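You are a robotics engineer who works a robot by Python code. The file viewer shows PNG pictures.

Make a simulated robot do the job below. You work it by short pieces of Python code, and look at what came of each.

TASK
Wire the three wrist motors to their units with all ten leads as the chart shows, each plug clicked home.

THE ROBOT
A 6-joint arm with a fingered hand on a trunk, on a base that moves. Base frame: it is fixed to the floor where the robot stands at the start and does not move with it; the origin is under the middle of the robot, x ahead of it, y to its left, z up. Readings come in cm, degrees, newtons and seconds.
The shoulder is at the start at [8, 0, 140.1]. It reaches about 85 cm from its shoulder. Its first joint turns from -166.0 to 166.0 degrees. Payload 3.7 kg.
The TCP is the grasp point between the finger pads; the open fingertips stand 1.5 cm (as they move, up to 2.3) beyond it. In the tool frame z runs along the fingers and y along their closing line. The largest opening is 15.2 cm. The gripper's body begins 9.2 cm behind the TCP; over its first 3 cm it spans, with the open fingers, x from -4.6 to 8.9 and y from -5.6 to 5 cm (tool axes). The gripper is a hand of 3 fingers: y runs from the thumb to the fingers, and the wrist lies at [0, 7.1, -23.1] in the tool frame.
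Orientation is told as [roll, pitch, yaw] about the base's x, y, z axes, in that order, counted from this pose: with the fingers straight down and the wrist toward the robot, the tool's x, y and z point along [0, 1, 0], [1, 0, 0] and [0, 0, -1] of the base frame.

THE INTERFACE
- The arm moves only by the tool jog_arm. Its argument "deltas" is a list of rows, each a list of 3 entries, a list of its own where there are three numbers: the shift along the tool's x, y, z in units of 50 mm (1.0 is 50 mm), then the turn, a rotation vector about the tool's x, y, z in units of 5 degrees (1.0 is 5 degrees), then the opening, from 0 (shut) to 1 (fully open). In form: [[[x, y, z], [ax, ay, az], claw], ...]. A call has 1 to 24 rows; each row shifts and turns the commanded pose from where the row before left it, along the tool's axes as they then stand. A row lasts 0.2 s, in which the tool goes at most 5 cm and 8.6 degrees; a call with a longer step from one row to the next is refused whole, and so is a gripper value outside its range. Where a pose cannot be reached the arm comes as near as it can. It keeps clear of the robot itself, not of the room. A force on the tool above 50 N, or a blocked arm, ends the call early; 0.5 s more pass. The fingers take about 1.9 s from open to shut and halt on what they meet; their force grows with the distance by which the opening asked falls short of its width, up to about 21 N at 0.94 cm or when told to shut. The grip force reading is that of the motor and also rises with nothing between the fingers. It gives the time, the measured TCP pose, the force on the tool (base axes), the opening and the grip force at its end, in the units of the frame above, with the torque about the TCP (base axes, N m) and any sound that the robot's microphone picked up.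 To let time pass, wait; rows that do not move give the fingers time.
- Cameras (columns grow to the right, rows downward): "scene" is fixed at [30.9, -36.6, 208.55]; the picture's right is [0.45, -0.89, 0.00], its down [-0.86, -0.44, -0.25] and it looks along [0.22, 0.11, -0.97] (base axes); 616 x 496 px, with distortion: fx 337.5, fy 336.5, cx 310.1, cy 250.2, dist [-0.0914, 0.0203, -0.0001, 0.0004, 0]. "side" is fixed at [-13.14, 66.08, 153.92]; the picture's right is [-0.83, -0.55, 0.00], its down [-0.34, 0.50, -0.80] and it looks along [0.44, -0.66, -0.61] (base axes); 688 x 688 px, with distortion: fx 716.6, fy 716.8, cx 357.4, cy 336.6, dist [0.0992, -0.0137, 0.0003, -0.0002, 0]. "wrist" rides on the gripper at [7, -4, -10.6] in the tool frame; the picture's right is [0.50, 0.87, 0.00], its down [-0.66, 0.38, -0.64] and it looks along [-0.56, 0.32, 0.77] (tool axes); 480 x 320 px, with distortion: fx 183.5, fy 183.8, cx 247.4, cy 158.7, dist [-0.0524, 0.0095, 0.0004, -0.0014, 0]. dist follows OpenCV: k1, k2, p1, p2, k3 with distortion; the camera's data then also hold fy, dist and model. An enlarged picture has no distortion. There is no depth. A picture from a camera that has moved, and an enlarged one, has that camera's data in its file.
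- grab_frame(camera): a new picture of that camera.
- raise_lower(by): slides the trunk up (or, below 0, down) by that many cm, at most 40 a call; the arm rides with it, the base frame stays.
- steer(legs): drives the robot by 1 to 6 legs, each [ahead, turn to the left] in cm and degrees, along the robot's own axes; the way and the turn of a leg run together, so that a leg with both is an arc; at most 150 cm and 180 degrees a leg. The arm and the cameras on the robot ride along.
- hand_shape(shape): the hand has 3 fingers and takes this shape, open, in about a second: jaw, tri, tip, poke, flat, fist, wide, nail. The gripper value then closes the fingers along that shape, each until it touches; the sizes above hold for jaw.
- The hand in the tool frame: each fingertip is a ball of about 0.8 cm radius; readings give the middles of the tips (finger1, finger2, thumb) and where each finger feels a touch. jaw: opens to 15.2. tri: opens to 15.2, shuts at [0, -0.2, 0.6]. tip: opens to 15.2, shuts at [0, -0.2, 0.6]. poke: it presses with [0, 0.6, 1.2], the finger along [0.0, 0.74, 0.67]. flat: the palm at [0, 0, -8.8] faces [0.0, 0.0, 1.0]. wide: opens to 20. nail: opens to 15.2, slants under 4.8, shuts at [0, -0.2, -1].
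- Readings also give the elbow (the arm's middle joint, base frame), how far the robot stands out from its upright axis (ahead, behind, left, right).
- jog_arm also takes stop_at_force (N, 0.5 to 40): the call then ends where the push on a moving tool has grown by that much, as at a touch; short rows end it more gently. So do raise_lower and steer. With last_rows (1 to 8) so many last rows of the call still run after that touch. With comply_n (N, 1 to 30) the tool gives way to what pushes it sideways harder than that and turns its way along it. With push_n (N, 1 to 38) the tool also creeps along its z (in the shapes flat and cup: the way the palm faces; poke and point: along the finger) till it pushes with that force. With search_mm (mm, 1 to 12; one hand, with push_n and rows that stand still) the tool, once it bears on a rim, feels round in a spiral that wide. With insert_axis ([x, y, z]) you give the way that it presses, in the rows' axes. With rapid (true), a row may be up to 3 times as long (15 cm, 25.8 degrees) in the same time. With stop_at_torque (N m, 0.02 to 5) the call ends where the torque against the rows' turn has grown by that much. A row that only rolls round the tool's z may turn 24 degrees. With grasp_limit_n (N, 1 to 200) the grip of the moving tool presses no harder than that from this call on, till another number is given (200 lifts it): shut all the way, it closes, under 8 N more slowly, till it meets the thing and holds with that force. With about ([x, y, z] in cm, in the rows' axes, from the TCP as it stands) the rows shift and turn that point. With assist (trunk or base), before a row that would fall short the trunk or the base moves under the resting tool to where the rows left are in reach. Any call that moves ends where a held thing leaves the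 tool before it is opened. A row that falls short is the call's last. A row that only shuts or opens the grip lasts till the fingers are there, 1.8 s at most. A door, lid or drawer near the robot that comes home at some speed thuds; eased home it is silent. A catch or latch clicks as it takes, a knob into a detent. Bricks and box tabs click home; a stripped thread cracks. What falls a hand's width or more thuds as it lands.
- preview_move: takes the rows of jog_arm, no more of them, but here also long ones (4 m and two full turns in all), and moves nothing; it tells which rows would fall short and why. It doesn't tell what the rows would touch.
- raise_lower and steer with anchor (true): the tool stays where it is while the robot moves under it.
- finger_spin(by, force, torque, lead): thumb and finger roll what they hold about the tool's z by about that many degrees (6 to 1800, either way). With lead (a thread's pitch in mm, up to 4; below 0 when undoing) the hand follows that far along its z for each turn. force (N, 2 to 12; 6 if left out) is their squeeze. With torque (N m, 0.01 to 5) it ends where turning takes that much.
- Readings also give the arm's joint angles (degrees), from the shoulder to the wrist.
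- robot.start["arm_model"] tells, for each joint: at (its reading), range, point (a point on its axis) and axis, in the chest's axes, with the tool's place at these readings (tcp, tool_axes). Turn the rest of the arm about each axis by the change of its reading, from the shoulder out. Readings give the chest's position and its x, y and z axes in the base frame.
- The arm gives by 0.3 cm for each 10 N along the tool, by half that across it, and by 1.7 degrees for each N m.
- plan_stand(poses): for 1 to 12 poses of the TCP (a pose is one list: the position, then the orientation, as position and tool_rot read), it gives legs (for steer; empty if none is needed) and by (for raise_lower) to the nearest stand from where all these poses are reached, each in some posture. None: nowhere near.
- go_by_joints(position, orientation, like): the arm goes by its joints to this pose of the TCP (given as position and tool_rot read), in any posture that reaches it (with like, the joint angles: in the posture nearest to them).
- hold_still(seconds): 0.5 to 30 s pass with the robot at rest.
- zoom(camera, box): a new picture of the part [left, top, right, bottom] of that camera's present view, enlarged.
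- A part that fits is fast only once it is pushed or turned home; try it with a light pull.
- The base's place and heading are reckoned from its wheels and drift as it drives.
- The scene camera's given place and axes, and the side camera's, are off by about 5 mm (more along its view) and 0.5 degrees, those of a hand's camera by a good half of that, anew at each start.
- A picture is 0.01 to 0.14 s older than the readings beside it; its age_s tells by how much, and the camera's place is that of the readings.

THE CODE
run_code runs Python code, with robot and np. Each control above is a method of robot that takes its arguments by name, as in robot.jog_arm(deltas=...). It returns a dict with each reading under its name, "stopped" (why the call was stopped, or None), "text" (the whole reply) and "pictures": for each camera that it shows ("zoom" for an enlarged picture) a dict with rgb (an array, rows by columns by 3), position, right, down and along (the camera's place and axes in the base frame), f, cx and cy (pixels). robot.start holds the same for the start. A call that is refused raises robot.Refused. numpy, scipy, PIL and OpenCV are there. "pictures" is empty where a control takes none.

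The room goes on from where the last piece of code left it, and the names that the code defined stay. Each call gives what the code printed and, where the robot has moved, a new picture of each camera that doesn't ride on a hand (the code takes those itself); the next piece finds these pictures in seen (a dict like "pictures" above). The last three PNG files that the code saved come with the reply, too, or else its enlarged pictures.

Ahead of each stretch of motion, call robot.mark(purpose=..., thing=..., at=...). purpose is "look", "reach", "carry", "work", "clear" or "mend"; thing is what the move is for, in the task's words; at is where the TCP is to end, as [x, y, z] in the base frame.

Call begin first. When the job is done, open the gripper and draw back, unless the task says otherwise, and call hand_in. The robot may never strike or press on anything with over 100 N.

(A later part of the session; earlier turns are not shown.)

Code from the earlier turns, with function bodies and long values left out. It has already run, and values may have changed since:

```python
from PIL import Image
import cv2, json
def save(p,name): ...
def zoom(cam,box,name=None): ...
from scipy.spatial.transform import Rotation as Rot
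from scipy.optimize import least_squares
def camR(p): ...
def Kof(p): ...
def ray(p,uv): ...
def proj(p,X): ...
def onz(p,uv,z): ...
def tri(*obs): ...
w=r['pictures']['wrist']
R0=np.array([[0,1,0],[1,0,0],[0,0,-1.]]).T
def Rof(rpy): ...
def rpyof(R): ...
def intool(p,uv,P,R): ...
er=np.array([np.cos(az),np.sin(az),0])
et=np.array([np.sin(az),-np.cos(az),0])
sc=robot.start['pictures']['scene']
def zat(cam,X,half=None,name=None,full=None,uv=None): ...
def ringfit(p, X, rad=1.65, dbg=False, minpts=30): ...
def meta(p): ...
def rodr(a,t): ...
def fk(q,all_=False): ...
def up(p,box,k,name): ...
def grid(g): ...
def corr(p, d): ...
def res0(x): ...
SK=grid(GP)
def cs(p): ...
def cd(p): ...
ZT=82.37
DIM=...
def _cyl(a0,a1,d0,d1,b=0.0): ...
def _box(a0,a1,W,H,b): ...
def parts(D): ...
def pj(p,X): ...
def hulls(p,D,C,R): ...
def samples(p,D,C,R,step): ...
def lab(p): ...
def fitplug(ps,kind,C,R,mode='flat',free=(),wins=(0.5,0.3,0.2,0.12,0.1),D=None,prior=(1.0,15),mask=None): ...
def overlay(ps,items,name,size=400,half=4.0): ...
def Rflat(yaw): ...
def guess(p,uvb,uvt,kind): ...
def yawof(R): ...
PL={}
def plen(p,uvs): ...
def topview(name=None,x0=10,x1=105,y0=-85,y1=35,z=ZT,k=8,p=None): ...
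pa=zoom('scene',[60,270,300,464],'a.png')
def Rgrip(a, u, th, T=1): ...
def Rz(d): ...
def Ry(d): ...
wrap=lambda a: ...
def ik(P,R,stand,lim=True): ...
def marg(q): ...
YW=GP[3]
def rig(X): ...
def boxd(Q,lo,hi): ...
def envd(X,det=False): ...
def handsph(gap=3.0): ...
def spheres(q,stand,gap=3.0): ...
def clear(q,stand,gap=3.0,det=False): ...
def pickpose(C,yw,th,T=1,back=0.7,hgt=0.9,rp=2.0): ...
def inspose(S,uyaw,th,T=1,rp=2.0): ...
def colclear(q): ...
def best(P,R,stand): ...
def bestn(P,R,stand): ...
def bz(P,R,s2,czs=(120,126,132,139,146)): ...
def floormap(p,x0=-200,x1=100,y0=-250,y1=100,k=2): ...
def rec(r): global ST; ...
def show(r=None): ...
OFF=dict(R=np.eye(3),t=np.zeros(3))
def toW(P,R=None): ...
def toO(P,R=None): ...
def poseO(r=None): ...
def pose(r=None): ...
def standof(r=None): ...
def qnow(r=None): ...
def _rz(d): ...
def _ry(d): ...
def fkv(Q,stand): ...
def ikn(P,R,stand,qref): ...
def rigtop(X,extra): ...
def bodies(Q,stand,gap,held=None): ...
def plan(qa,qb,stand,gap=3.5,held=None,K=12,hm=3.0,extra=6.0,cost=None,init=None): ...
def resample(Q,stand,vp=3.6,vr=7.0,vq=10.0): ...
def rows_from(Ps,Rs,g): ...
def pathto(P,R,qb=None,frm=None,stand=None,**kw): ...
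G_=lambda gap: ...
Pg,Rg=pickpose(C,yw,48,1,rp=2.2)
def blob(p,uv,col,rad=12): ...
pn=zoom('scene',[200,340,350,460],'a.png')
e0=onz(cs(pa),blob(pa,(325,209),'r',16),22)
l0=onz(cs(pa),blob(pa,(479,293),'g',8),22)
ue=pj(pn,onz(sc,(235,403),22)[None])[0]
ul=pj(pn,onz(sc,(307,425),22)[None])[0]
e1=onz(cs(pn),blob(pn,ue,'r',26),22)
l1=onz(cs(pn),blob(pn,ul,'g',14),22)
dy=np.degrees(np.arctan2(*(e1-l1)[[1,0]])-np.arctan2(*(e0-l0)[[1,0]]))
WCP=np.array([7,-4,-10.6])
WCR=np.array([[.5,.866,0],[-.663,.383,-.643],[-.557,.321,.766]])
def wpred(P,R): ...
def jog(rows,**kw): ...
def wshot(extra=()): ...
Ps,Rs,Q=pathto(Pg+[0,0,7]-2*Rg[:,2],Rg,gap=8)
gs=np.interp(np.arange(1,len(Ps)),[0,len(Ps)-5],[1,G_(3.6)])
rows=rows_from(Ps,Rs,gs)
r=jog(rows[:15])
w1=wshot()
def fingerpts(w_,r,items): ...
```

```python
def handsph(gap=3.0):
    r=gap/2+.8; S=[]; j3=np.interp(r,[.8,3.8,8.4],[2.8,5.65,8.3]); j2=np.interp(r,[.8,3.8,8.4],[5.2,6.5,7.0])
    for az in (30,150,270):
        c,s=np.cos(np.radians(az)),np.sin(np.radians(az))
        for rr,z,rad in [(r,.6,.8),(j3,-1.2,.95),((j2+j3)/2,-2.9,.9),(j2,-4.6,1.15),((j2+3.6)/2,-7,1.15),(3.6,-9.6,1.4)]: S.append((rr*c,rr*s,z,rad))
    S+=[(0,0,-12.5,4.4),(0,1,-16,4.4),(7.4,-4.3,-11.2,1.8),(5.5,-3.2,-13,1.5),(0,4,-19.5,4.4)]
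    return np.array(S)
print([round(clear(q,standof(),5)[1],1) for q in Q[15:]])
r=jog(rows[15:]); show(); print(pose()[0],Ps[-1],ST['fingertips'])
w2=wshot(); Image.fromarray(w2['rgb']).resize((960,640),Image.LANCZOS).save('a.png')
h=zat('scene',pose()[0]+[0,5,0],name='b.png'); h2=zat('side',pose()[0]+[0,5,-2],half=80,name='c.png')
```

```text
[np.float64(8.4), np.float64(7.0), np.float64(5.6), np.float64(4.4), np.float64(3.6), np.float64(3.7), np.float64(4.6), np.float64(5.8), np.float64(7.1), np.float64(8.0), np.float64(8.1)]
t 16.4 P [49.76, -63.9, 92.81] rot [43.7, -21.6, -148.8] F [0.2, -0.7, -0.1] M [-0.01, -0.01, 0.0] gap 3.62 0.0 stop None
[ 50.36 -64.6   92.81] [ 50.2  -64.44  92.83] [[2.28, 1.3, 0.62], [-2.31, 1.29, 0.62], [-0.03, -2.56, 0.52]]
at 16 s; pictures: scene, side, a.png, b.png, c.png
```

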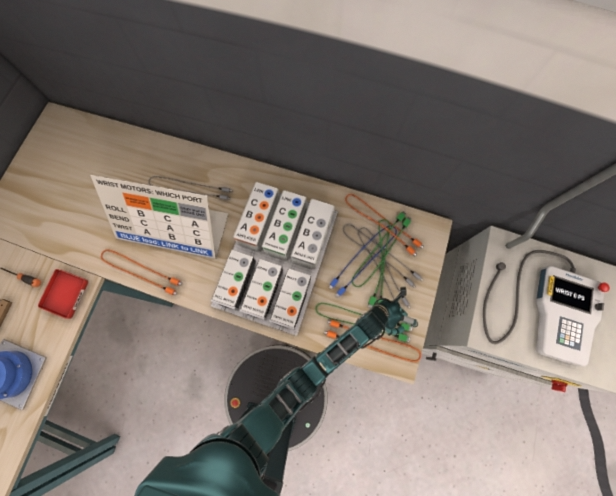

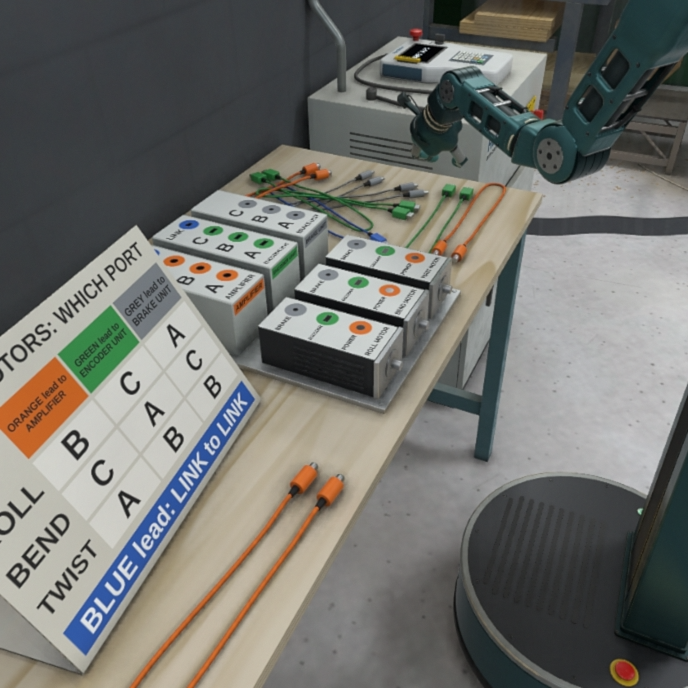

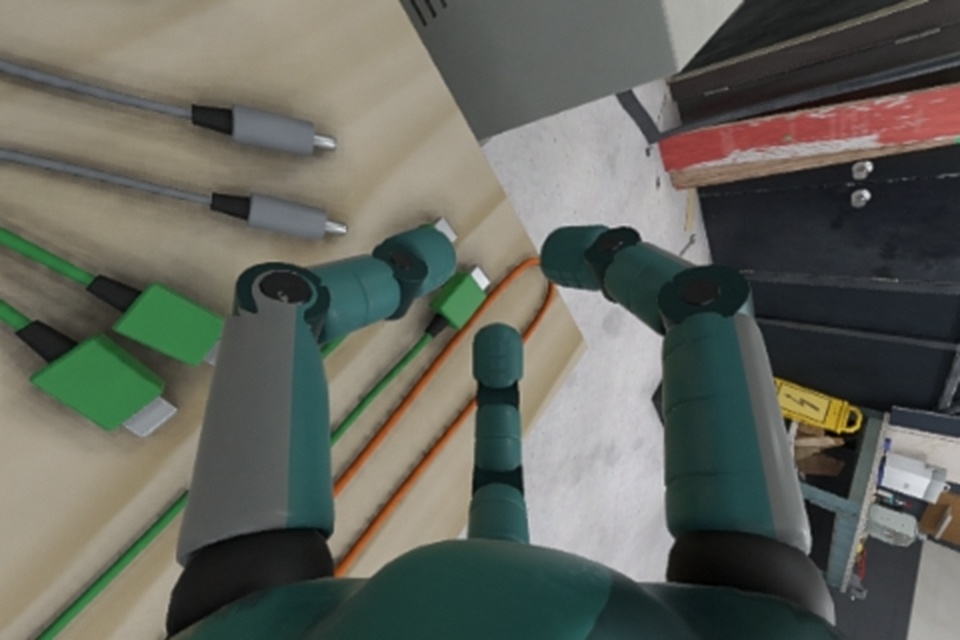

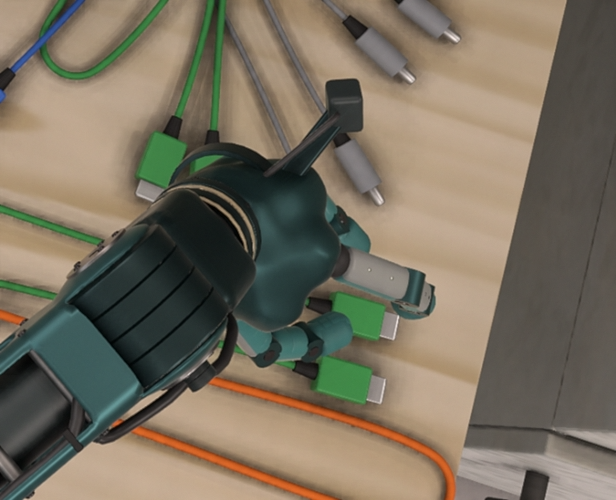

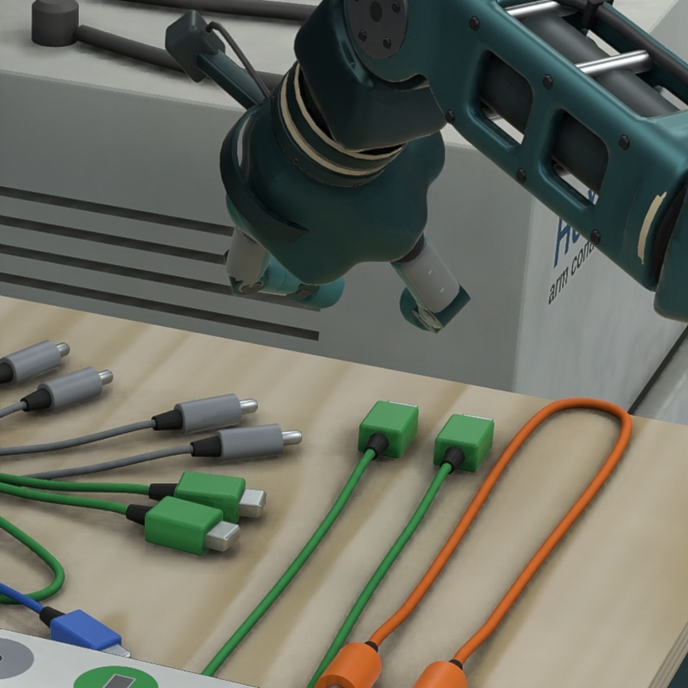

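```python
WC0=np.array([7.0,-4.04,-10.6]); _a=np.radians(40); WR0=np.array([[.5,np.sqrt(.75),0],[-np.sqrt(.75)*np.cos(_a),.5*np.cos(_a),-np.sin(_a)],[-np.sqrt(.75)*np.sin(_a),.5*np.sin(_a),np.cos(_a)]])
HE=np.zeros(6)
def wtool(p,he=None):   # picture with the camera placed in the tool frame
    q=dict(p); q['position']=WC0.copy(); q['right'],q['down'],q['along']=WR0; return corr(q,HE if he is None else he)
def place(p,P,R):
    q=dict(p); q['position']=P+R@p['position']
    for k in('right','down','along'): q[k]=R@p[k]
    return q
def cw(p,PR=None): return place(wtool(p),*(PR or pose()))
def wz(X,half=40,PR=None,name=None):
    uv=proj(cw(w,PR),X); return zat('wrist',None,half=half,full=w,uv=uv,name=name)
def edgedata(p,D,C,R,win,mask=None):
    sc_=p['f']/((C-p['position'])@p['along']); S=samples(p,D,C,R,0.12*sc_)
    x=np.array([s[4] for s in S]); n=np.array([s[5] for s in S]); tt=np.linspace(-win,win,41)*sc_
    uv=(x[:,None]+n[:,None]*tt[None,:,None]); Lb=lab(p); dl=max(1.0,0.03*sc_)
    g=np.linalg.norm(cv2.remap(Lb,(uv+n[:,None]*dl).astype(np.float32),None,cv2.INTER_LINEAR)-cv2.remap(Lb,(uv-n[:,None]*dl).astype(np.float32),None,cv2.INTER_LINEAR),axis=-1)
    k=(g*np.exp(-0.5*(tt/(win*sc_*0.9))**2)).argmax(1); gm=g[np.arange(len(k)),k]; H_,W_=Lb.shape[:2]
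    ok=(gm>3)&(k>0)&(k<40)&(x[:,0]>3)&(x[:,0]<W_-3)&(x[:,1]>3)&(x[:,1]<H_-3)
    Vs=parts(D); off=np.cumsum([0]+[len(V) for V in Vs]); V=np.vstack(Vs)@R.T+C
    X=np.array([V[off[s[0]]+s[1]]*(1-s[3])+V[off[s[0]]+s[2]]*s[3] for s in S])
    return X[ok],(x+n*tt[k][:,None])[ok],n[ok],np.minimum(gm[ok]/15,1)/sc_
def fitcam(items,wins=(.9,.6,.4,.25,.15,.1),d0=None,pr=(1.5,1.5)):
    d=np.zeros(6) if d0 is None else d0.copy()
    for p,*_ in items: lab(p)
    for win in wins:
        data=[(p,)+edgedata(corr(p,d),DIM[kind],C,R,win) for p,kind,C,R in items]
        rs=lambda z:np.concatenate([((pj(corr(p,z),X)-tg)*n).sum(1)*wt for p,X,tg,n,wt in data]+[z/np.repeat(pr,3)*.03])
        f=least_squares(rs,d,loss='cauchy',f_scale=max(.025,win*.2)); d=f.x
    return d,(round(float(np.median(abs(f.fun))),3),int((abs(f.fun)<.05).sum()),len(f.fun))
def toolfrom(pc,he=None):  # tool pose from a camera pose in the world
    t=wtool(w,he); R=camR(pc).T@camR(t); return pc['position']-R@t['position'],R
items=[]
for k in ['Y2a','Y2b','G2a','G3a']:
    kind,C,yw=PL[k]; items.append((cw(wz(C,half=70)),kind,C,Rflat(yw)))
d,q=fitcam(items); print(d,q)
Pv,Rv=toolfrom(corr(cw(w2),d)); P_,R_=pose(); print('seen',Pv,'read',P_,'rot diff',np.degrees(Rot.from_matrix(Rv@R_.T).as_rotvec()))
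CAL=[dict(cam=meta(corr(cw(w2),d)),P=poseO()[0],R=poseO()[1],stand=0)]
Image.fromarray(np.hstack([overlay([corr(p,d)],[(DIM[kind],C,R)],None,250) for p,kind,C,R in items])).save('a.png')
def drawhand(p,P,R,tips,k=2,half=9):
    sc_=p['f']/((P-p['position'])@p['along']); c=pj(p,(P-3*R[:,2])[None]).reshape(2); size=600; k=size/(2*half*sc_)
    im=cv2.warpAffine(p['rgb'],np.array([[k,0,size/2-k*c[0]],[0,k,size/2-k*c[1]]]),(size,size),flags=cv2.INTER_CUBIC)
    for t in tips:
        X=P+R@np.array(t); u=(pj(p,X[None]).reshape(2)-c)*k+size/2; cv2.circle(im,tuple(np.round(u*8).astype(int)),int(8*.8*k*p['f']/((X-p['position'])@p['along'])),(255,0,255),1,cv2.LINE_AA,3)
    return im
tp=ST['fingertips']; wq=zat('wrist',None,half=70,full=w,uv=(248,140))
im3=wq['rgb'].copy(); pt=wtool(wq)
for t in tp:
    u=pj(pt,np.array([t]))[0]; cv2.circle(im3,tuple(np.round(u*8).astype(int)),int(8*.8*pt['f']/((np.array(t)-pt['position'])@pt['along'])),(255,0,255),1,cv2.LINE_AA,3)
Image.fromarray(im3).resize((960,640),Image.LANCZOS).save('c.png')
Image.fromarray(np.hstack([drawhand(cs(h),Pv,Rv,tp),drawhand(cd(h2),Pv,Rv,tp)])).save('b.png')
fingerpts(w2,ST,[('j2',(701,291),1.0),('j3',(620,240),0.8),('tipend',(541,255),0)])
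```

```text
[-0.74  0.73 -0.82 -0.48 -0.28 -0.19] (0.011, 511, 539)
seen [ 50.54 -63.42  93.09] read [ 50.36 -64.6   92.81] rot diff [-0.5  -0.23  0.21]
j2 5.56 -4.69
j3 4.68 -1.42
tipend 2.12 1.11
at 16 s; pictures: a.png, c.png, b.png
```

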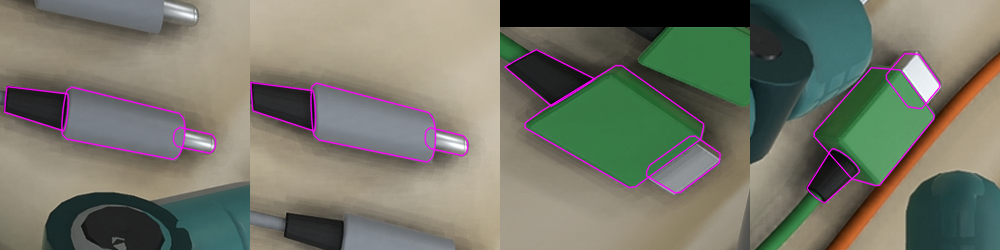

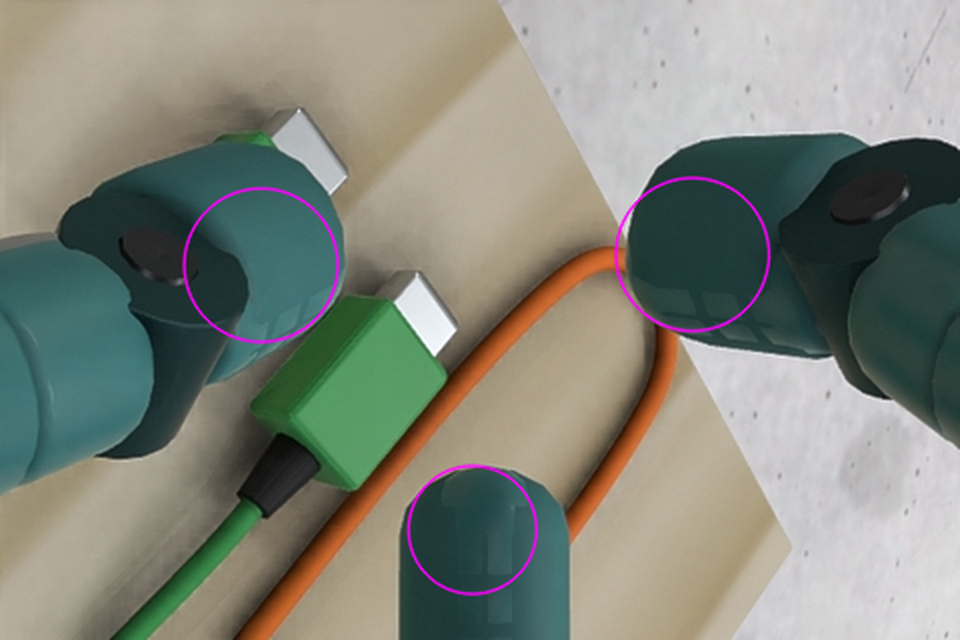

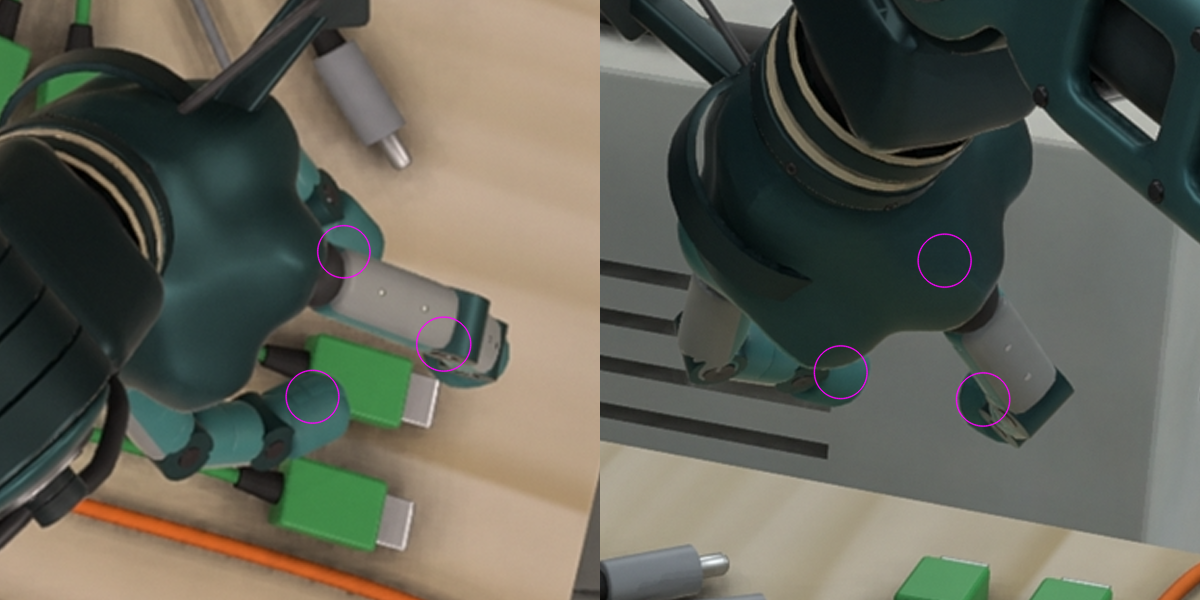

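```python
HE[0]=-0.12
def setoff(Pv):
    OFF['t']=OFF['t']+Pv-pose()[0]
Pv,Rv=toolfrom(corr(cw(w2,None),np.zeros(6))) if False else toolfrom(CAL[0]['cam']); setoff(Pv); print(OFF['t'])
def handsph(gap=3.0):
    r=gap/2+.8; S=[]; j3=np.interp(r,[.8,2.6,3.8,8.4],[3.0,4.68,5.65,8.3]); j2=np.interp(r,[.8,2.6,3.8,8.4],[4.5,5.56,6.4,7.0])
    for az in (30,150,270):
        c,s=np.cos(np.radians(az)),np.sin(np.radians(az))
        for rr,z,rad in [(r+.35,.55,1.0),(j3,-1.35,1.1),((j2+j3)/2,-3,.95),(j2,-4.65,1.2),((j2+3.6)/2,-7,1.15),(3.6,-9.6,1.4)]: S.append((rr*c,rr*s,z,rad))
    S+=[(0,0,-11.8,4.4),(0,1,-15,4.2),(7.4,-4.3,-11.2,1.8),(5.5,-3.2,-13,1.5),(0,4,-19.5,4.4)]
    return np.array(S)
from scipy.spatial.transform import Slerp
def line(way,g,vp=3.0,vr=6.5,frm=None):
    # straight rows through way points [(P,R),...]; g: opening (0..1), one value or one per way point
    P,R=frm or pose(); Ps=[P];Rs=[R];gs=[]; g=np.broadcast_to(g,(len(way),)); vp=np.broadcast_to(vp,(len(way),))
    for (P2,R2),gi,v in zip(way,g,vp):
        rv=Rot.from_matrix(R.T@R2).as_rotvec(); n=max(1,int(np.ceil(max(np.linalg.norm(P2-P)/v,np.degrees(np.linalg.norm(rv))/vr)-1e-6)))
        for i in range(1,n+1): Ps.append(P+(P2-P)*i/n); Rs.append(R@Rot.from_rotvec(rv*i/n).as_matrix()); gs.append(gi)
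        P,R=P2,R2
    return rows_from(Ps,Rs,gs)
TH=55
kind,C,yw=PL['G3b']; a_=Rflat(yw)[:,0]; Pg,Rg=pickpose(C,yw,TH,1,back=0.95,hgt=1.15,rp=2.75)
P1=Pg-2.8*a_+[0,0,1.0]
H=handsph(3.95); X=P1+H[:,:3]@Rg.T; print((X[:,2]-H[:,3]-ZT).round(1)); print(bestn(Pg,Rg,standof()))
robot.mark(purpose='reach',thing='green lead',at=toO(Pg).tolist())
r=jog(line([(P1+[0,0,1.5],Rg),(P1,Rg)],G_(3.95),vp=[2.0,0.8])); show(); print(pose()[0],P1)
w3=wshot(); Image.fromarray(w3['rgb']).resize((960,640),Image.LANCZOS).save('a.png')
h=zat('scene',C,name='b.png'); h2=zat('side',C,name='c.png')
```

```text
[0.74 0.4  0.35]
[ 4.9  7.2  8.7  9.7 10.3 10.7  1.   1.3  2.2  2.8  4.6  6.3  1.   1.3  2.2  2.8  4.6  6.3  6.   8.4 11.7 12.2 12. ]
(np.float64(40.70936582649665), array([ 35.13,  21.21,   0.  ,  57.03,  -4.88, -33.03, 101.15]))
t 17.9 P [49.03, -63.24, 85.65] rot [51.2, -24.1, -151.4] F [-0.1, 0.1, 0.6] M [0.01, 0.0, 0.05] gap 3.99 0.0 stop None
[ 49.77 -62.84  86.  ] [ 49.92 -62.91  85.99]
at 18 s; pictures: scene, side, a.png, b.png, c.png
```

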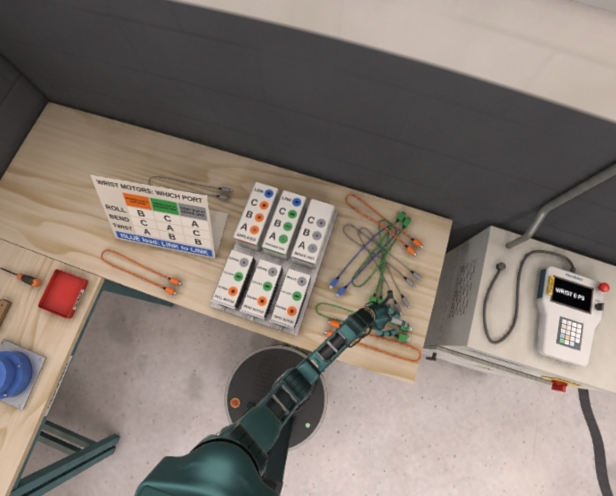

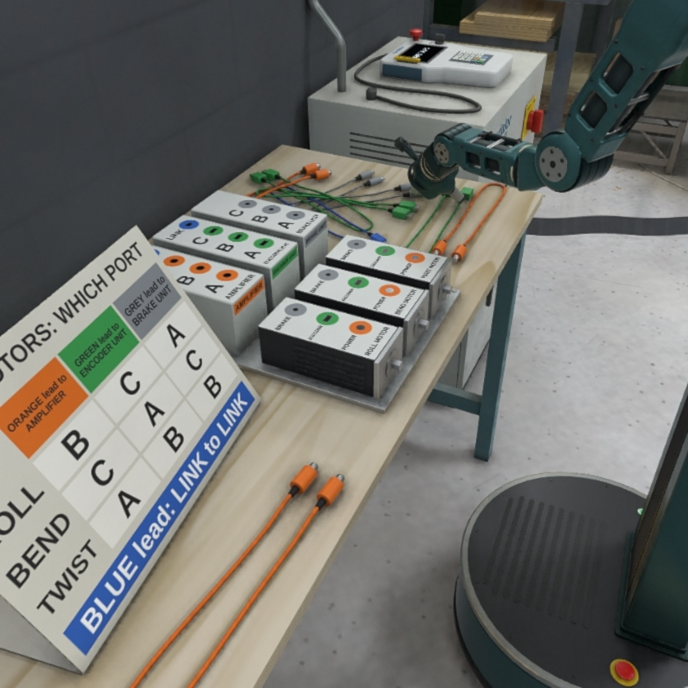

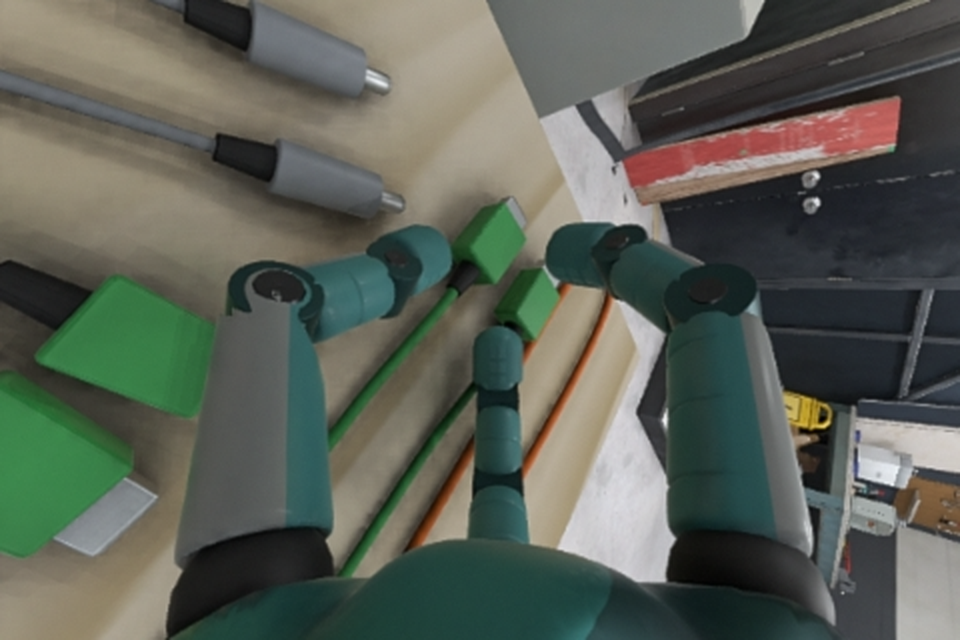

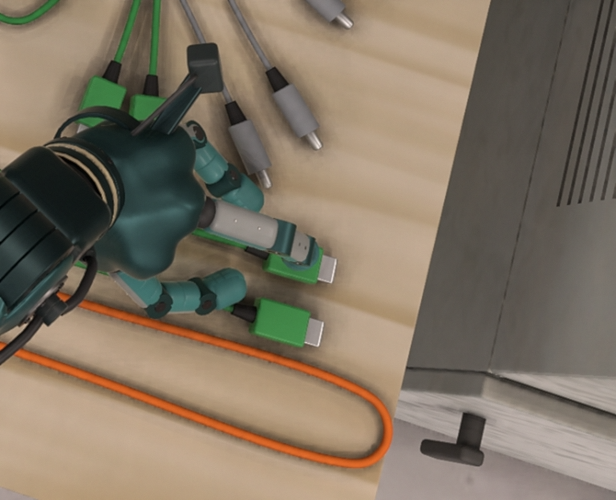

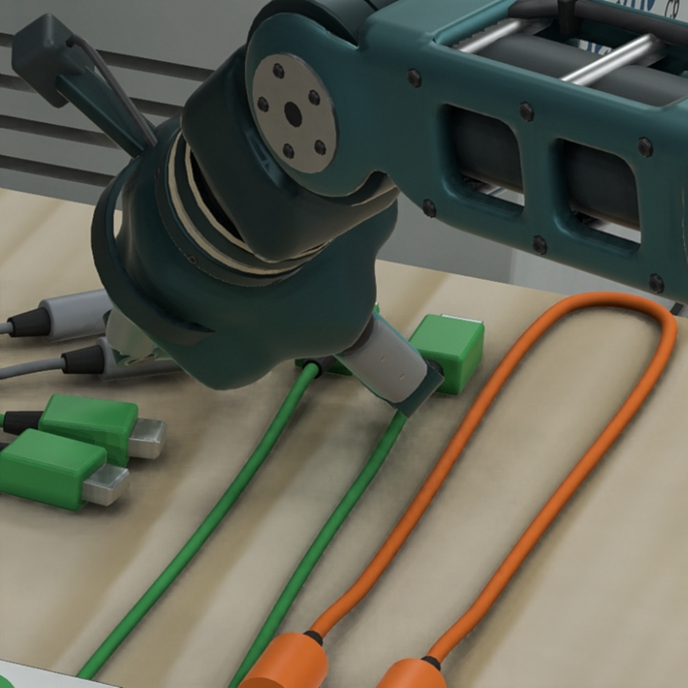

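```python
def locate(keys,half=70,name=None,wins=(.5,.4,.25,.15,.1)):
    items=[]
    for k in keys:
        kind,C,yw=PL[k]; items.append((cw(wz(C,half=half)),kind,C,Rflat(yw)))
    d,q=fitcam(items,wins=wins); pc=corr(cw(w),d); Pv,Rv=toolfrom(pc); P_,R_=pose()
    print('seen-read',Pv-P_,'rot diff',np.degrees(Rot.from_matrix(Rv@R_.T).as_rotvec()),q)
    if name: Image.fromarray(np.hstack([overlay([corr(p,d)],[(DIM[kind],C,R)],None,250) for p,kind,C,R in items])).save(name)
    return Pv,Rv,pc
Pv,Rv,pc=locate(['Y2a','Y2b','G3b','G3a'],name='a.png'); CAL.append(dict(cam=meta(pc),P=poseO()[0],R=poseO()[1],stand=0)); setoff(Pv)
rows=line([(Pg-2.2*a_+[0,0,.35],Rg),(Pg+[0,0,.25],Rg),(Pg-[0,0,.6],Rg)],G_(3.95),vp=[.5,.5,.15])
r=jog(rows,stop_at_force=3.0); show(); print(pose()[0],Pg); print(r['text'])
w3=wshot(); Image.fromarray(w3['rgb']).resize((960,640),Image.LANCZOS).save('b.png')
h=zat('scene',C,name='c.png')
```

```text
seen-read [ 0.1  -0.17  0.06] rot diff [0.2  0.01 0.13] (0.014, 415, 436)
STOPPED: stopped in row 13: the force on the tool changed by as much as was asked; the commanded pose now lies on the row's line, as far along as the tool got
t 20.9 P [49.57, -65.83, 84.55] rot [51.1, -24.7, -151.2] F [1.3, -0.4, 0.7] M [0.02, 0.09, 0.0] gap 4.04 0.1 stop stopped in row 13: the force on the tool changed by as much as was asked; the commanded pose now lies on the row's line, as far along as the tool got
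[ 50.41 -65.6   84.97] [ 50.42 -65.66  84.99]
time: 20.9
position: [49.57, -65.83, 84.55]
tool_rot: [51.1, -24.7, -151.2]
force: [1.3, -0.4, 0.7]
moment: [0.02, 0.09, 0.0]
finger_gap: 4.04
finger_force: 0.1
shape: jaw
fingertips: [[2.54, 1.43, 0.62], [-2.37, 1.36, 0.59], [-0.1, -2.86, 0.59]]
joint angles: [34.6, 21.0, 0.0, 57.0, -5.9, -33.1, 102.0]
elbow: [17.67, -40.16, 109.74]
joints allow a turn about the tool's z of: [20.0, -70.0]
trunk travel left (down, up): [-76.2, 7.8]
robot x, y, heading: [-3.94, -35.29, 10.3]
stands out: [57.0, 26.8, 30.4, 43.0]
chest position: [-4.14, -35.34, 140.08]
chest axes: [[0.9825, 0.1861, 0.0], [-0.1861, 0.9825, 0.0], [0.0, 0.0, 1.0]]
stopped in row 13: the force on the tool changed by as much as was asked; the commanded pose now lies on the row's line, as far along as the tool got
at 21 s; pictures: scene, side, a.png, b.png, c.png
```

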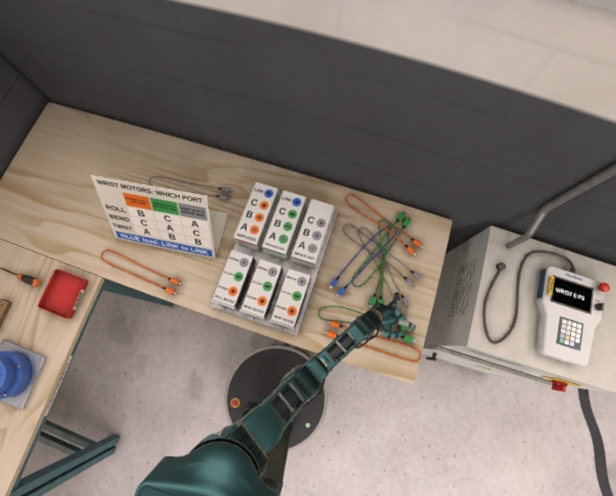

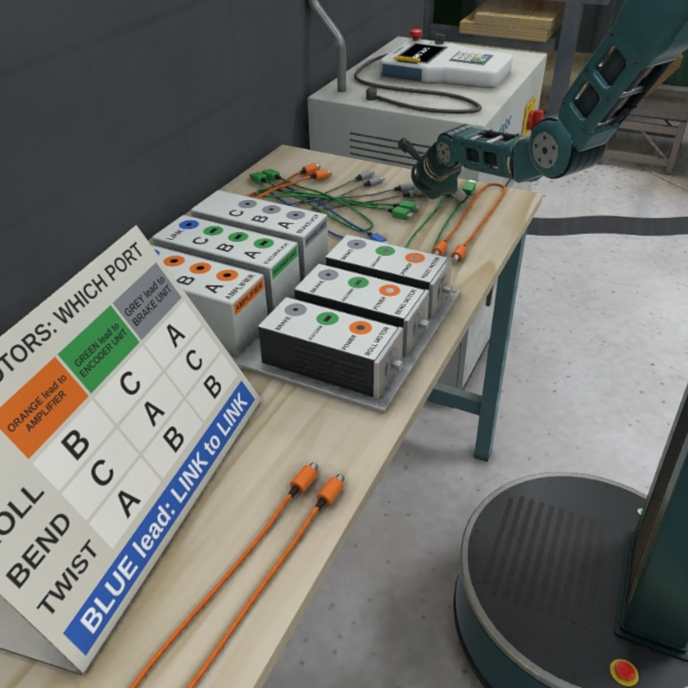

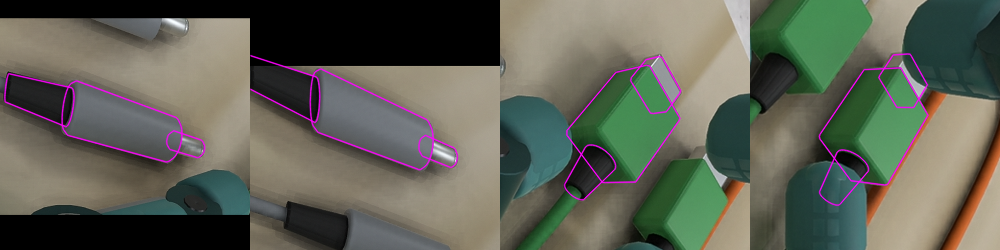

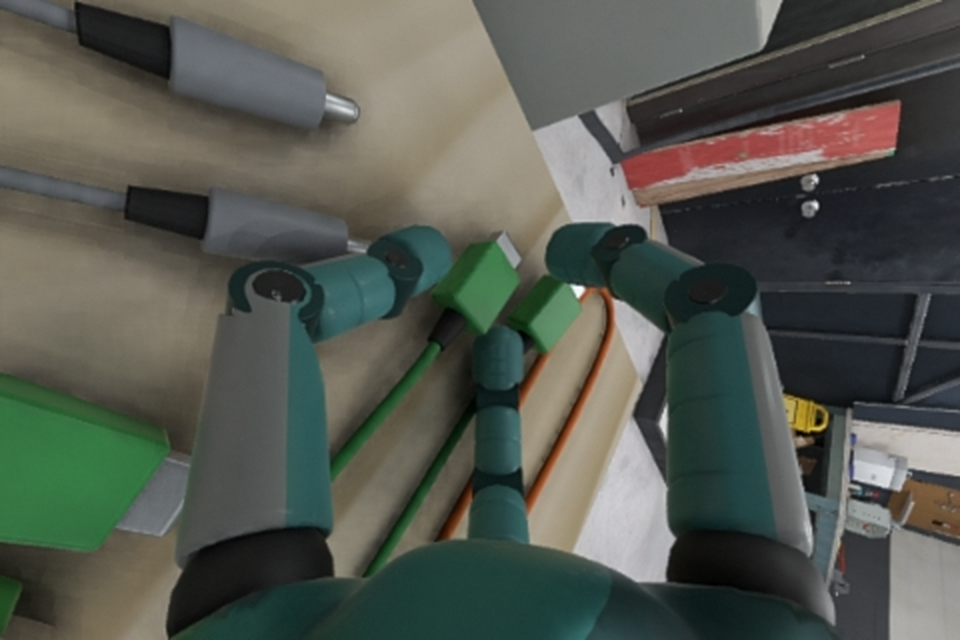

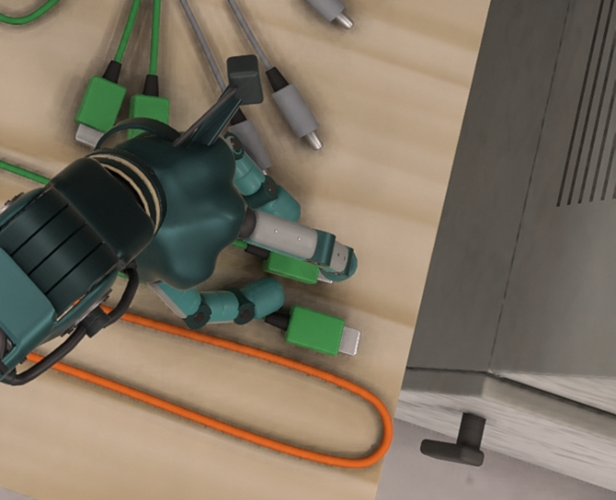

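```python
P_,R_=pose(); Rp=Rflat(yw)
print('tips in plug frame',[(Rp.T@(P_+R_@np.array(t)-C)).round(2) for t in ST['fingertips']])
robot.mark(purpose='reach',thing='green lead',at=toO(Pg).tolist())
r=jog([[[0,0,0],[0,0,0],0.0]]+[[[0,0,0],[0,0,0],0.0]]*2); print(r['text'])
def inhand(kind,Ct,Rt_,name='a.png',wins=(.6,.4,.25,.15,.1),pr=(1.0,15),half=62):
    uv=proj(wtool(w),Ct); p=wtool(zat('wrist',None,half=half,full=w,uv=uv))
    C2,R2,D,q=fitplug([p],kind,Ct,Rt_,mode='free',wins=wins,prior=pr)
    if name: overlay([p],[(D,C2,R2)],name,600,half=4.2)
    return C2,R2,q
def gdesc(Ct,Rt_,T=1):
    az=np.radians({1:30,0:-90,2:150}[T]); e=np.array([np.cos(az),np.sin(az),0]); f=np.cross([0,0,1],e); a=Rt_[:,0]
    tips=np.array(ST['fingertips']); tp=(tips-Ct)@Rt_
    return 'theta %.1f side %.1f roll %.1f'%(np.degrees(np.arctan2(a[2],a@e)),np.degrees(np.arcsin(a@f)),np.degrees(np.arcsin(Rt_[:,2]@f)))+' tips(a,s,u) '+str(tp.round(2).tolist())
P_,R_=pose(); Ct,Rt_,q=inhand('G',R_.T@(C-P_),R_.T@Rp); print(Ct,q,gdesc(Ct,Rt_))
h=zat('scene',C,name='c.png')
```

```text
tips in plug frame [array([1.45, 0.05, 3.84]), array([-1.01, -2.38,  0.35]), array([-1.1 ,  2.41,  0.19])]
time: 22.6
position: [49.55, -65.83, 84.5]
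tool_rot: [51.1, -24.6, -151.1]
force: [-0.2, 0.6, 1.4]
mean force: [-0.2, 0.04, 1.0]
moment: [0.03, 0.03, -0.02]
finger_gap: 1.54
finger_force: 10.7
shape: jaw
fingertips: [[0.46, 0.15, 0.66], [-1.93, 1.08, 0.62], [-0.03, -2.1, 0.69]]
touch: [-, [-1.55, 0.45, 0.61], [-0.41, -1.51, 0.77]]
joint angles: [34.6, 21.0, 0.0, 56.9, -5.9, -32.9, 102.0]
elbow: [17.67, -40.16, 109.74]
joints allow a turn about the tool's z of: [20.0, -70.0]
trunk travel left (down, up): [-76.2, 7.8]
robot x, y, heading: [-3.94, -35.29, 10.3]
stands out: [57.0, 26.8, 30.4, 41.7]
chest position: [-4.15, -35.35, 140.08]
chest axes: [[0.9825, 0.1861, 0.0], [-0.1861, 0.9825, 0.0001], [0.0, -0.0001, 1.0]]
[-0.75 -0.4   1.56] (0.01, 68, 79) theta 56.7 side 1.0 roll 1.6 tips(a,s,u) [[-0.03, 0.17, 1.6], [-0.91, -1.88, 0.34], [-0.89, 1.83, 0.24]]
at 23 s; pictures: scene, side, a.png, c.png
```

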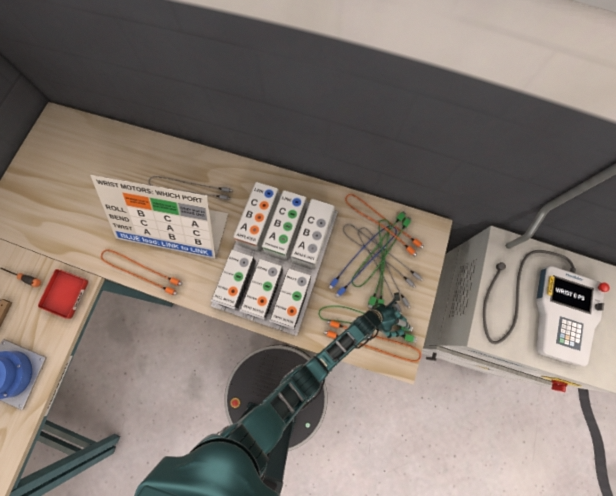

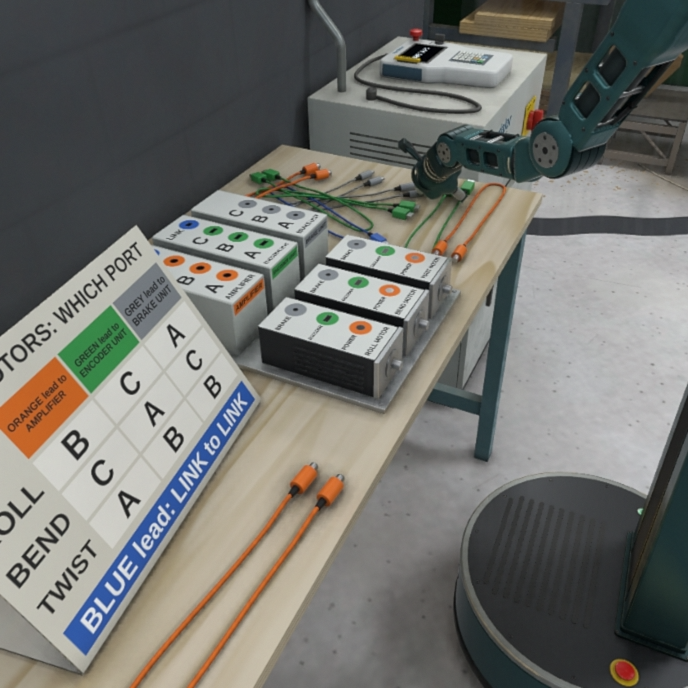

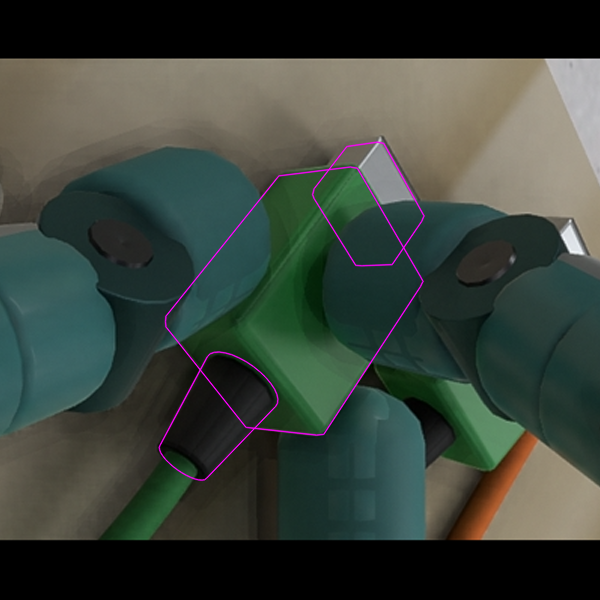

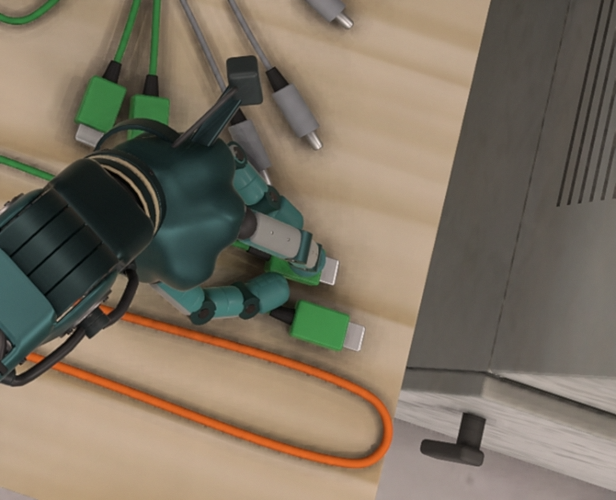

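```python
def Rins(uyaw):
    a=np.array([0,0,-1.]); u=Rflat(uyaw)[:,0]; return np.array([a,np.cross(u,a),u]).T
def toolfor(kind,S,Rp,Ct,Rt_,tipup):
    # tool pose that puts the plug's tip end tipup above socket S, the plug turned as Rp
    D=DIM[kind]; Cw=S+[0,0,tipup+D['Lt']+D['L']/2]; R=Rp@Rt_.T; return Cw-R@Ct,R
def heldsph(kind,Ct,Rt_):
    D=DIM[kind]; return np.array([np.r_[Ct+Rt_[:,0]*(D['L']/2+D['Lt']-.5),.5],np.r_[Ct+Rt_[:,0]*.5,D['H']/2]])
def notfinger(p,x,part):
    Lb=lab(p); v=cv2.remap(Lb,x[None].astype(np.float32),None,cv2.INTER_LINEAR)[0]
    if '_teal' not in p:
        t=((Lb[...,1]<-6)&(Lb[...,2]<2)&(Lb[...,2]>-22)&(Lb[...,0]<60)).astype(np.uint8); p['_teal']=cv2.erode(cv2.morphologyEx(t,cv2.MORPH_CLOSE,np.ones((5,5))),np.ones((5,5)))
    xi=np.clip(np.round(x).astype(int),0,[Lb.shape[1]-1,Lb.shape[0]-1]); return p['_teal'][xi[:,1],xi[:,0]]==0
def inhand(kind,Ct,Rt_,name='a.png',wins=(.6,.4,.25,.15,.1),pr=(1.0,15),half=62,more=()):
    uv=proj(wtool(w),Ct); p=wtool(zat('wrist',None,half=half,full=w,uv=uv)); ps=[p]+list(more)
    C2,R2,D,q=fitplug(ps,kind,Ct,Rt_,mode='free',wins=wins,prior=pr,mask=notfinger)
    if name: overlay(ps,[(D,C2,R2)],name,500 if len(ps)==1 else 400,half=4.0)
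    return C2,R2,q
robot.mark(purpose='carry',thing='green lead',at=toO(SK['twist_enc']+[0,0,2]).tolist())
P_,R_=pose(); r=jog(line([(P_+[0,0,1],R_),(P_+[0,0,4],R_)],0.0,vp=[1,1.5])); show(); print(ST['touch'],ST['fingertips'])
Ct,Rt_,q=inhand('G',Ct,Rt_); print(Ct,q,gdesc(Ct,Rt_))
Pi,Ri=toolfor('G',SK['twist_enc'],Rins(YW+180),Ct,Rt_,3.0)
Ps,Rs,Q=pathto(Pi,Ri,gap=1.5,held=heldsph('G',Ct,Rt_),extra=3); print(np.c_[Ps,Q][::2].round())
```

```text
t 23.7 P [49.52, -65.92, 88.5] rot [51.2, -24.4, -151.0] F [-0.2, -1.0, -0.3] M [-0.01, -0.01, 0.01] gap 1.53 14.8 stop None
[[-0.49, -0.38, 0.73], [-1.49, 0.49, 0.54], [-0.38, -1.37, 0.58]] [[-0.15, -0.11, 0.25], [-1.87, 1.04, 0.55], [0.0, -1.95, 0.6]]
[-0.84 -0.56  1.34] (0.009, 50, 56) theta 65.3 side 0.9 roll 0.9 tips(a,s,u) [[-0.65, -0.03, 1.2], [-0.73, -1.91, 0.28], [-0.68, 1.62, 0.31]]
rows 37 len 41 arm clr 10.1 hand clr 3.0 margin 22.4 zmax 97 q [ 35.  19.   0.  70.  -4. -43.  99.] [ -16.   -4.    0.  124.  -47.  -85. -106.]
[[  50.  -66.   89.   35.   19.    0.   70.   -4.  -43.   99.]
 [  50.  -64.   89.   33.   16.    0.   73.   -6.  -45.   92.]
 [  50.  -62.   90.   31.   12.    0.   77.   -8.  -48.   82.]
 [  50.  -60.   90.   28.    8.    0.   81.  -11.  -50.   72.]
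 [  49.  -58.   91.   26.    5.    0.   85.  -13.  -53.   61.]
 [  49.  -56.   91.   24.    2.    0.   89.  -16.  -55.   51.]
 [  49.  -54.   92.   22.   -1.    0.   93.  -19.  -58.   40.]
 [  48.  -51.   92.   21.   -4.    0.   97.  -22.  -61.   29.]
 [  48.  -49.   93.   19.   -6.    0.  101.  -25.  -63.   18.]
 [  47.  -47.   93.   17.   -8.    0.  104.  -28.  -66.    6.]
 [  47.  -45.   94.   15.  -10.    0.  108.  -31.  -68.   -5.]
 [  46.  -42.   94.   12.  -11.    0.  111.  -34.  -70.  -17.]
 [  46.  -40.   95.    9.  -12.    0.  115.  -36.  -73.  -29.]
 [  45.  -38.   95.    6.  -12.    0.  118.  -39.  -75.  -42.]
 [  44.  -36.   96.    2.  -11.    0.  120.  -41.  -77.  -54.]
 [  44.  -33.   96.   -2.  -10.    0.  122.  -43.  -79.  -67.]
 [  43.  -31.   97.   -6.   -9.    0.  124.  -44.  -81.  -79.]
 [  42.  -29.   97.  -11.   -7.    0.  125.  -46.  -83.  -92.]
 [  41.  -27.   97.  -15.   -5.    0.  124.  -46.  -85. -104.]]
at 24 s; pictures: scene, side, a.png
```

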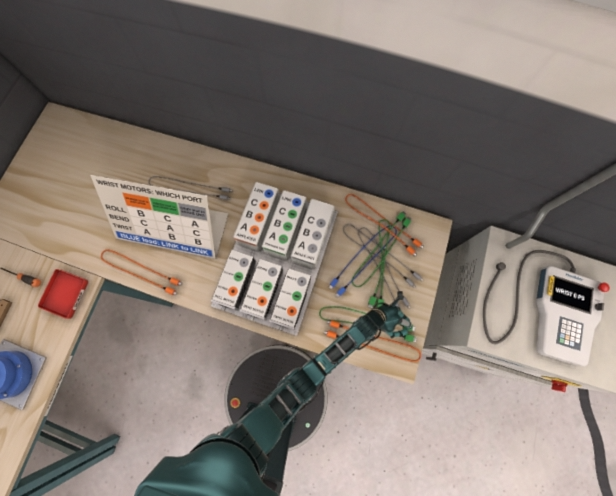

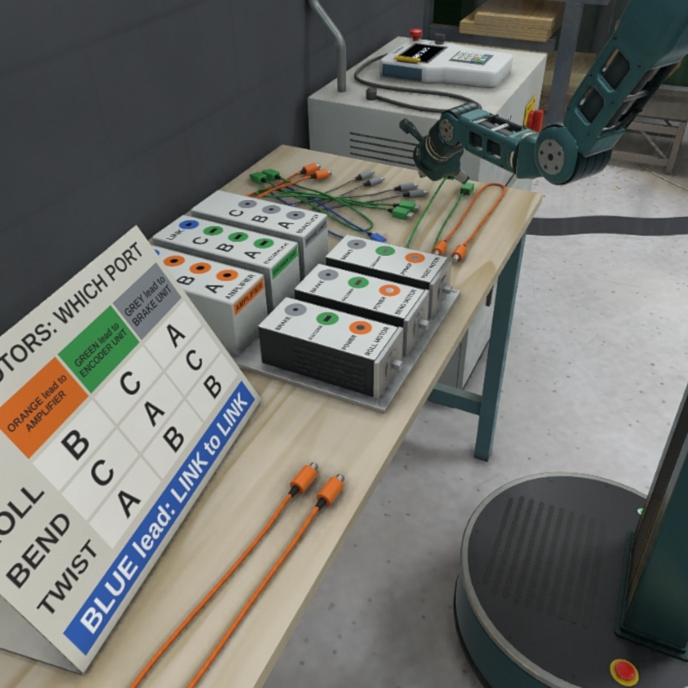

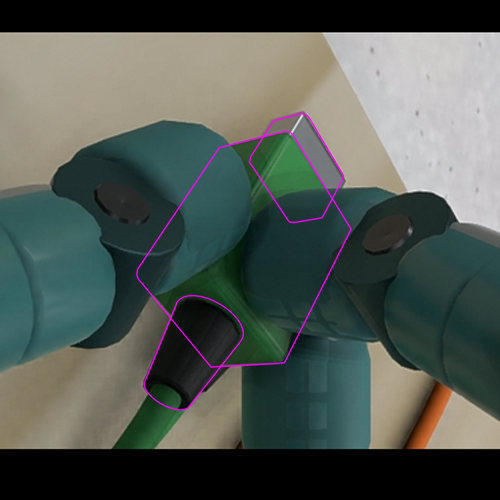

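```python
rows=rows_from(Ps,Rs,0.0)
print(robot.preview_move(deltas=rows[:24])['text'])
r=jog(rows[:24]); show(); print(ST['touch'],ST['fingertips'],pose()[0],Ps[24])
w4=wshot(); Image.fromarray(w4['rgb']).resize((960,640),Image.LANCZOS).save('b.png')
Ct,Rt_,q=inhand('G',Ct,Rt_); print(Ct,q,gdesc(Ct,Rt_))
h2=zat('side',pose()[0],half=70,name='c.png')
```

```text
every row is in reach
fingertips at the last pose, as now bent (base frame): [[45.3, -40.4, 94.4], [46.5, -40.6, 96.0], [45.0, -41.7, 93.2]]
t 28.9 P [44.99, -40.21, 94.46] rot [-57.9, -31.8, 68.1] F [0.2, -0.1, -1.2] M [-0.01, 0.01, 0.0] gap 1.51 14.6 stop None
[[-0.54, -0.43, 0.84], [-1.52, 0.65, 0.58], [-0.3, -1.42, 0.62]] [[-0.15, -0.11, 0.25], [-1.87, 1.04, 0.55], [0.0, -1.95, 0.6]] [ 45.83 -39.98  94.88] [ 45.72 -40.02  94.83]
[-1.23 -0.51  1.67] (0.014, 48, 53) theta 71.7 side 3.7 roll 2.8 tips(a,s,u) [[-1.0, 0.21, 1.52], [-0.88, -1.69, 0.65], [-1.02, 1.83, 0.58]]
at 29 s; pictures: scene, side, b.png, a.png, c.png
```

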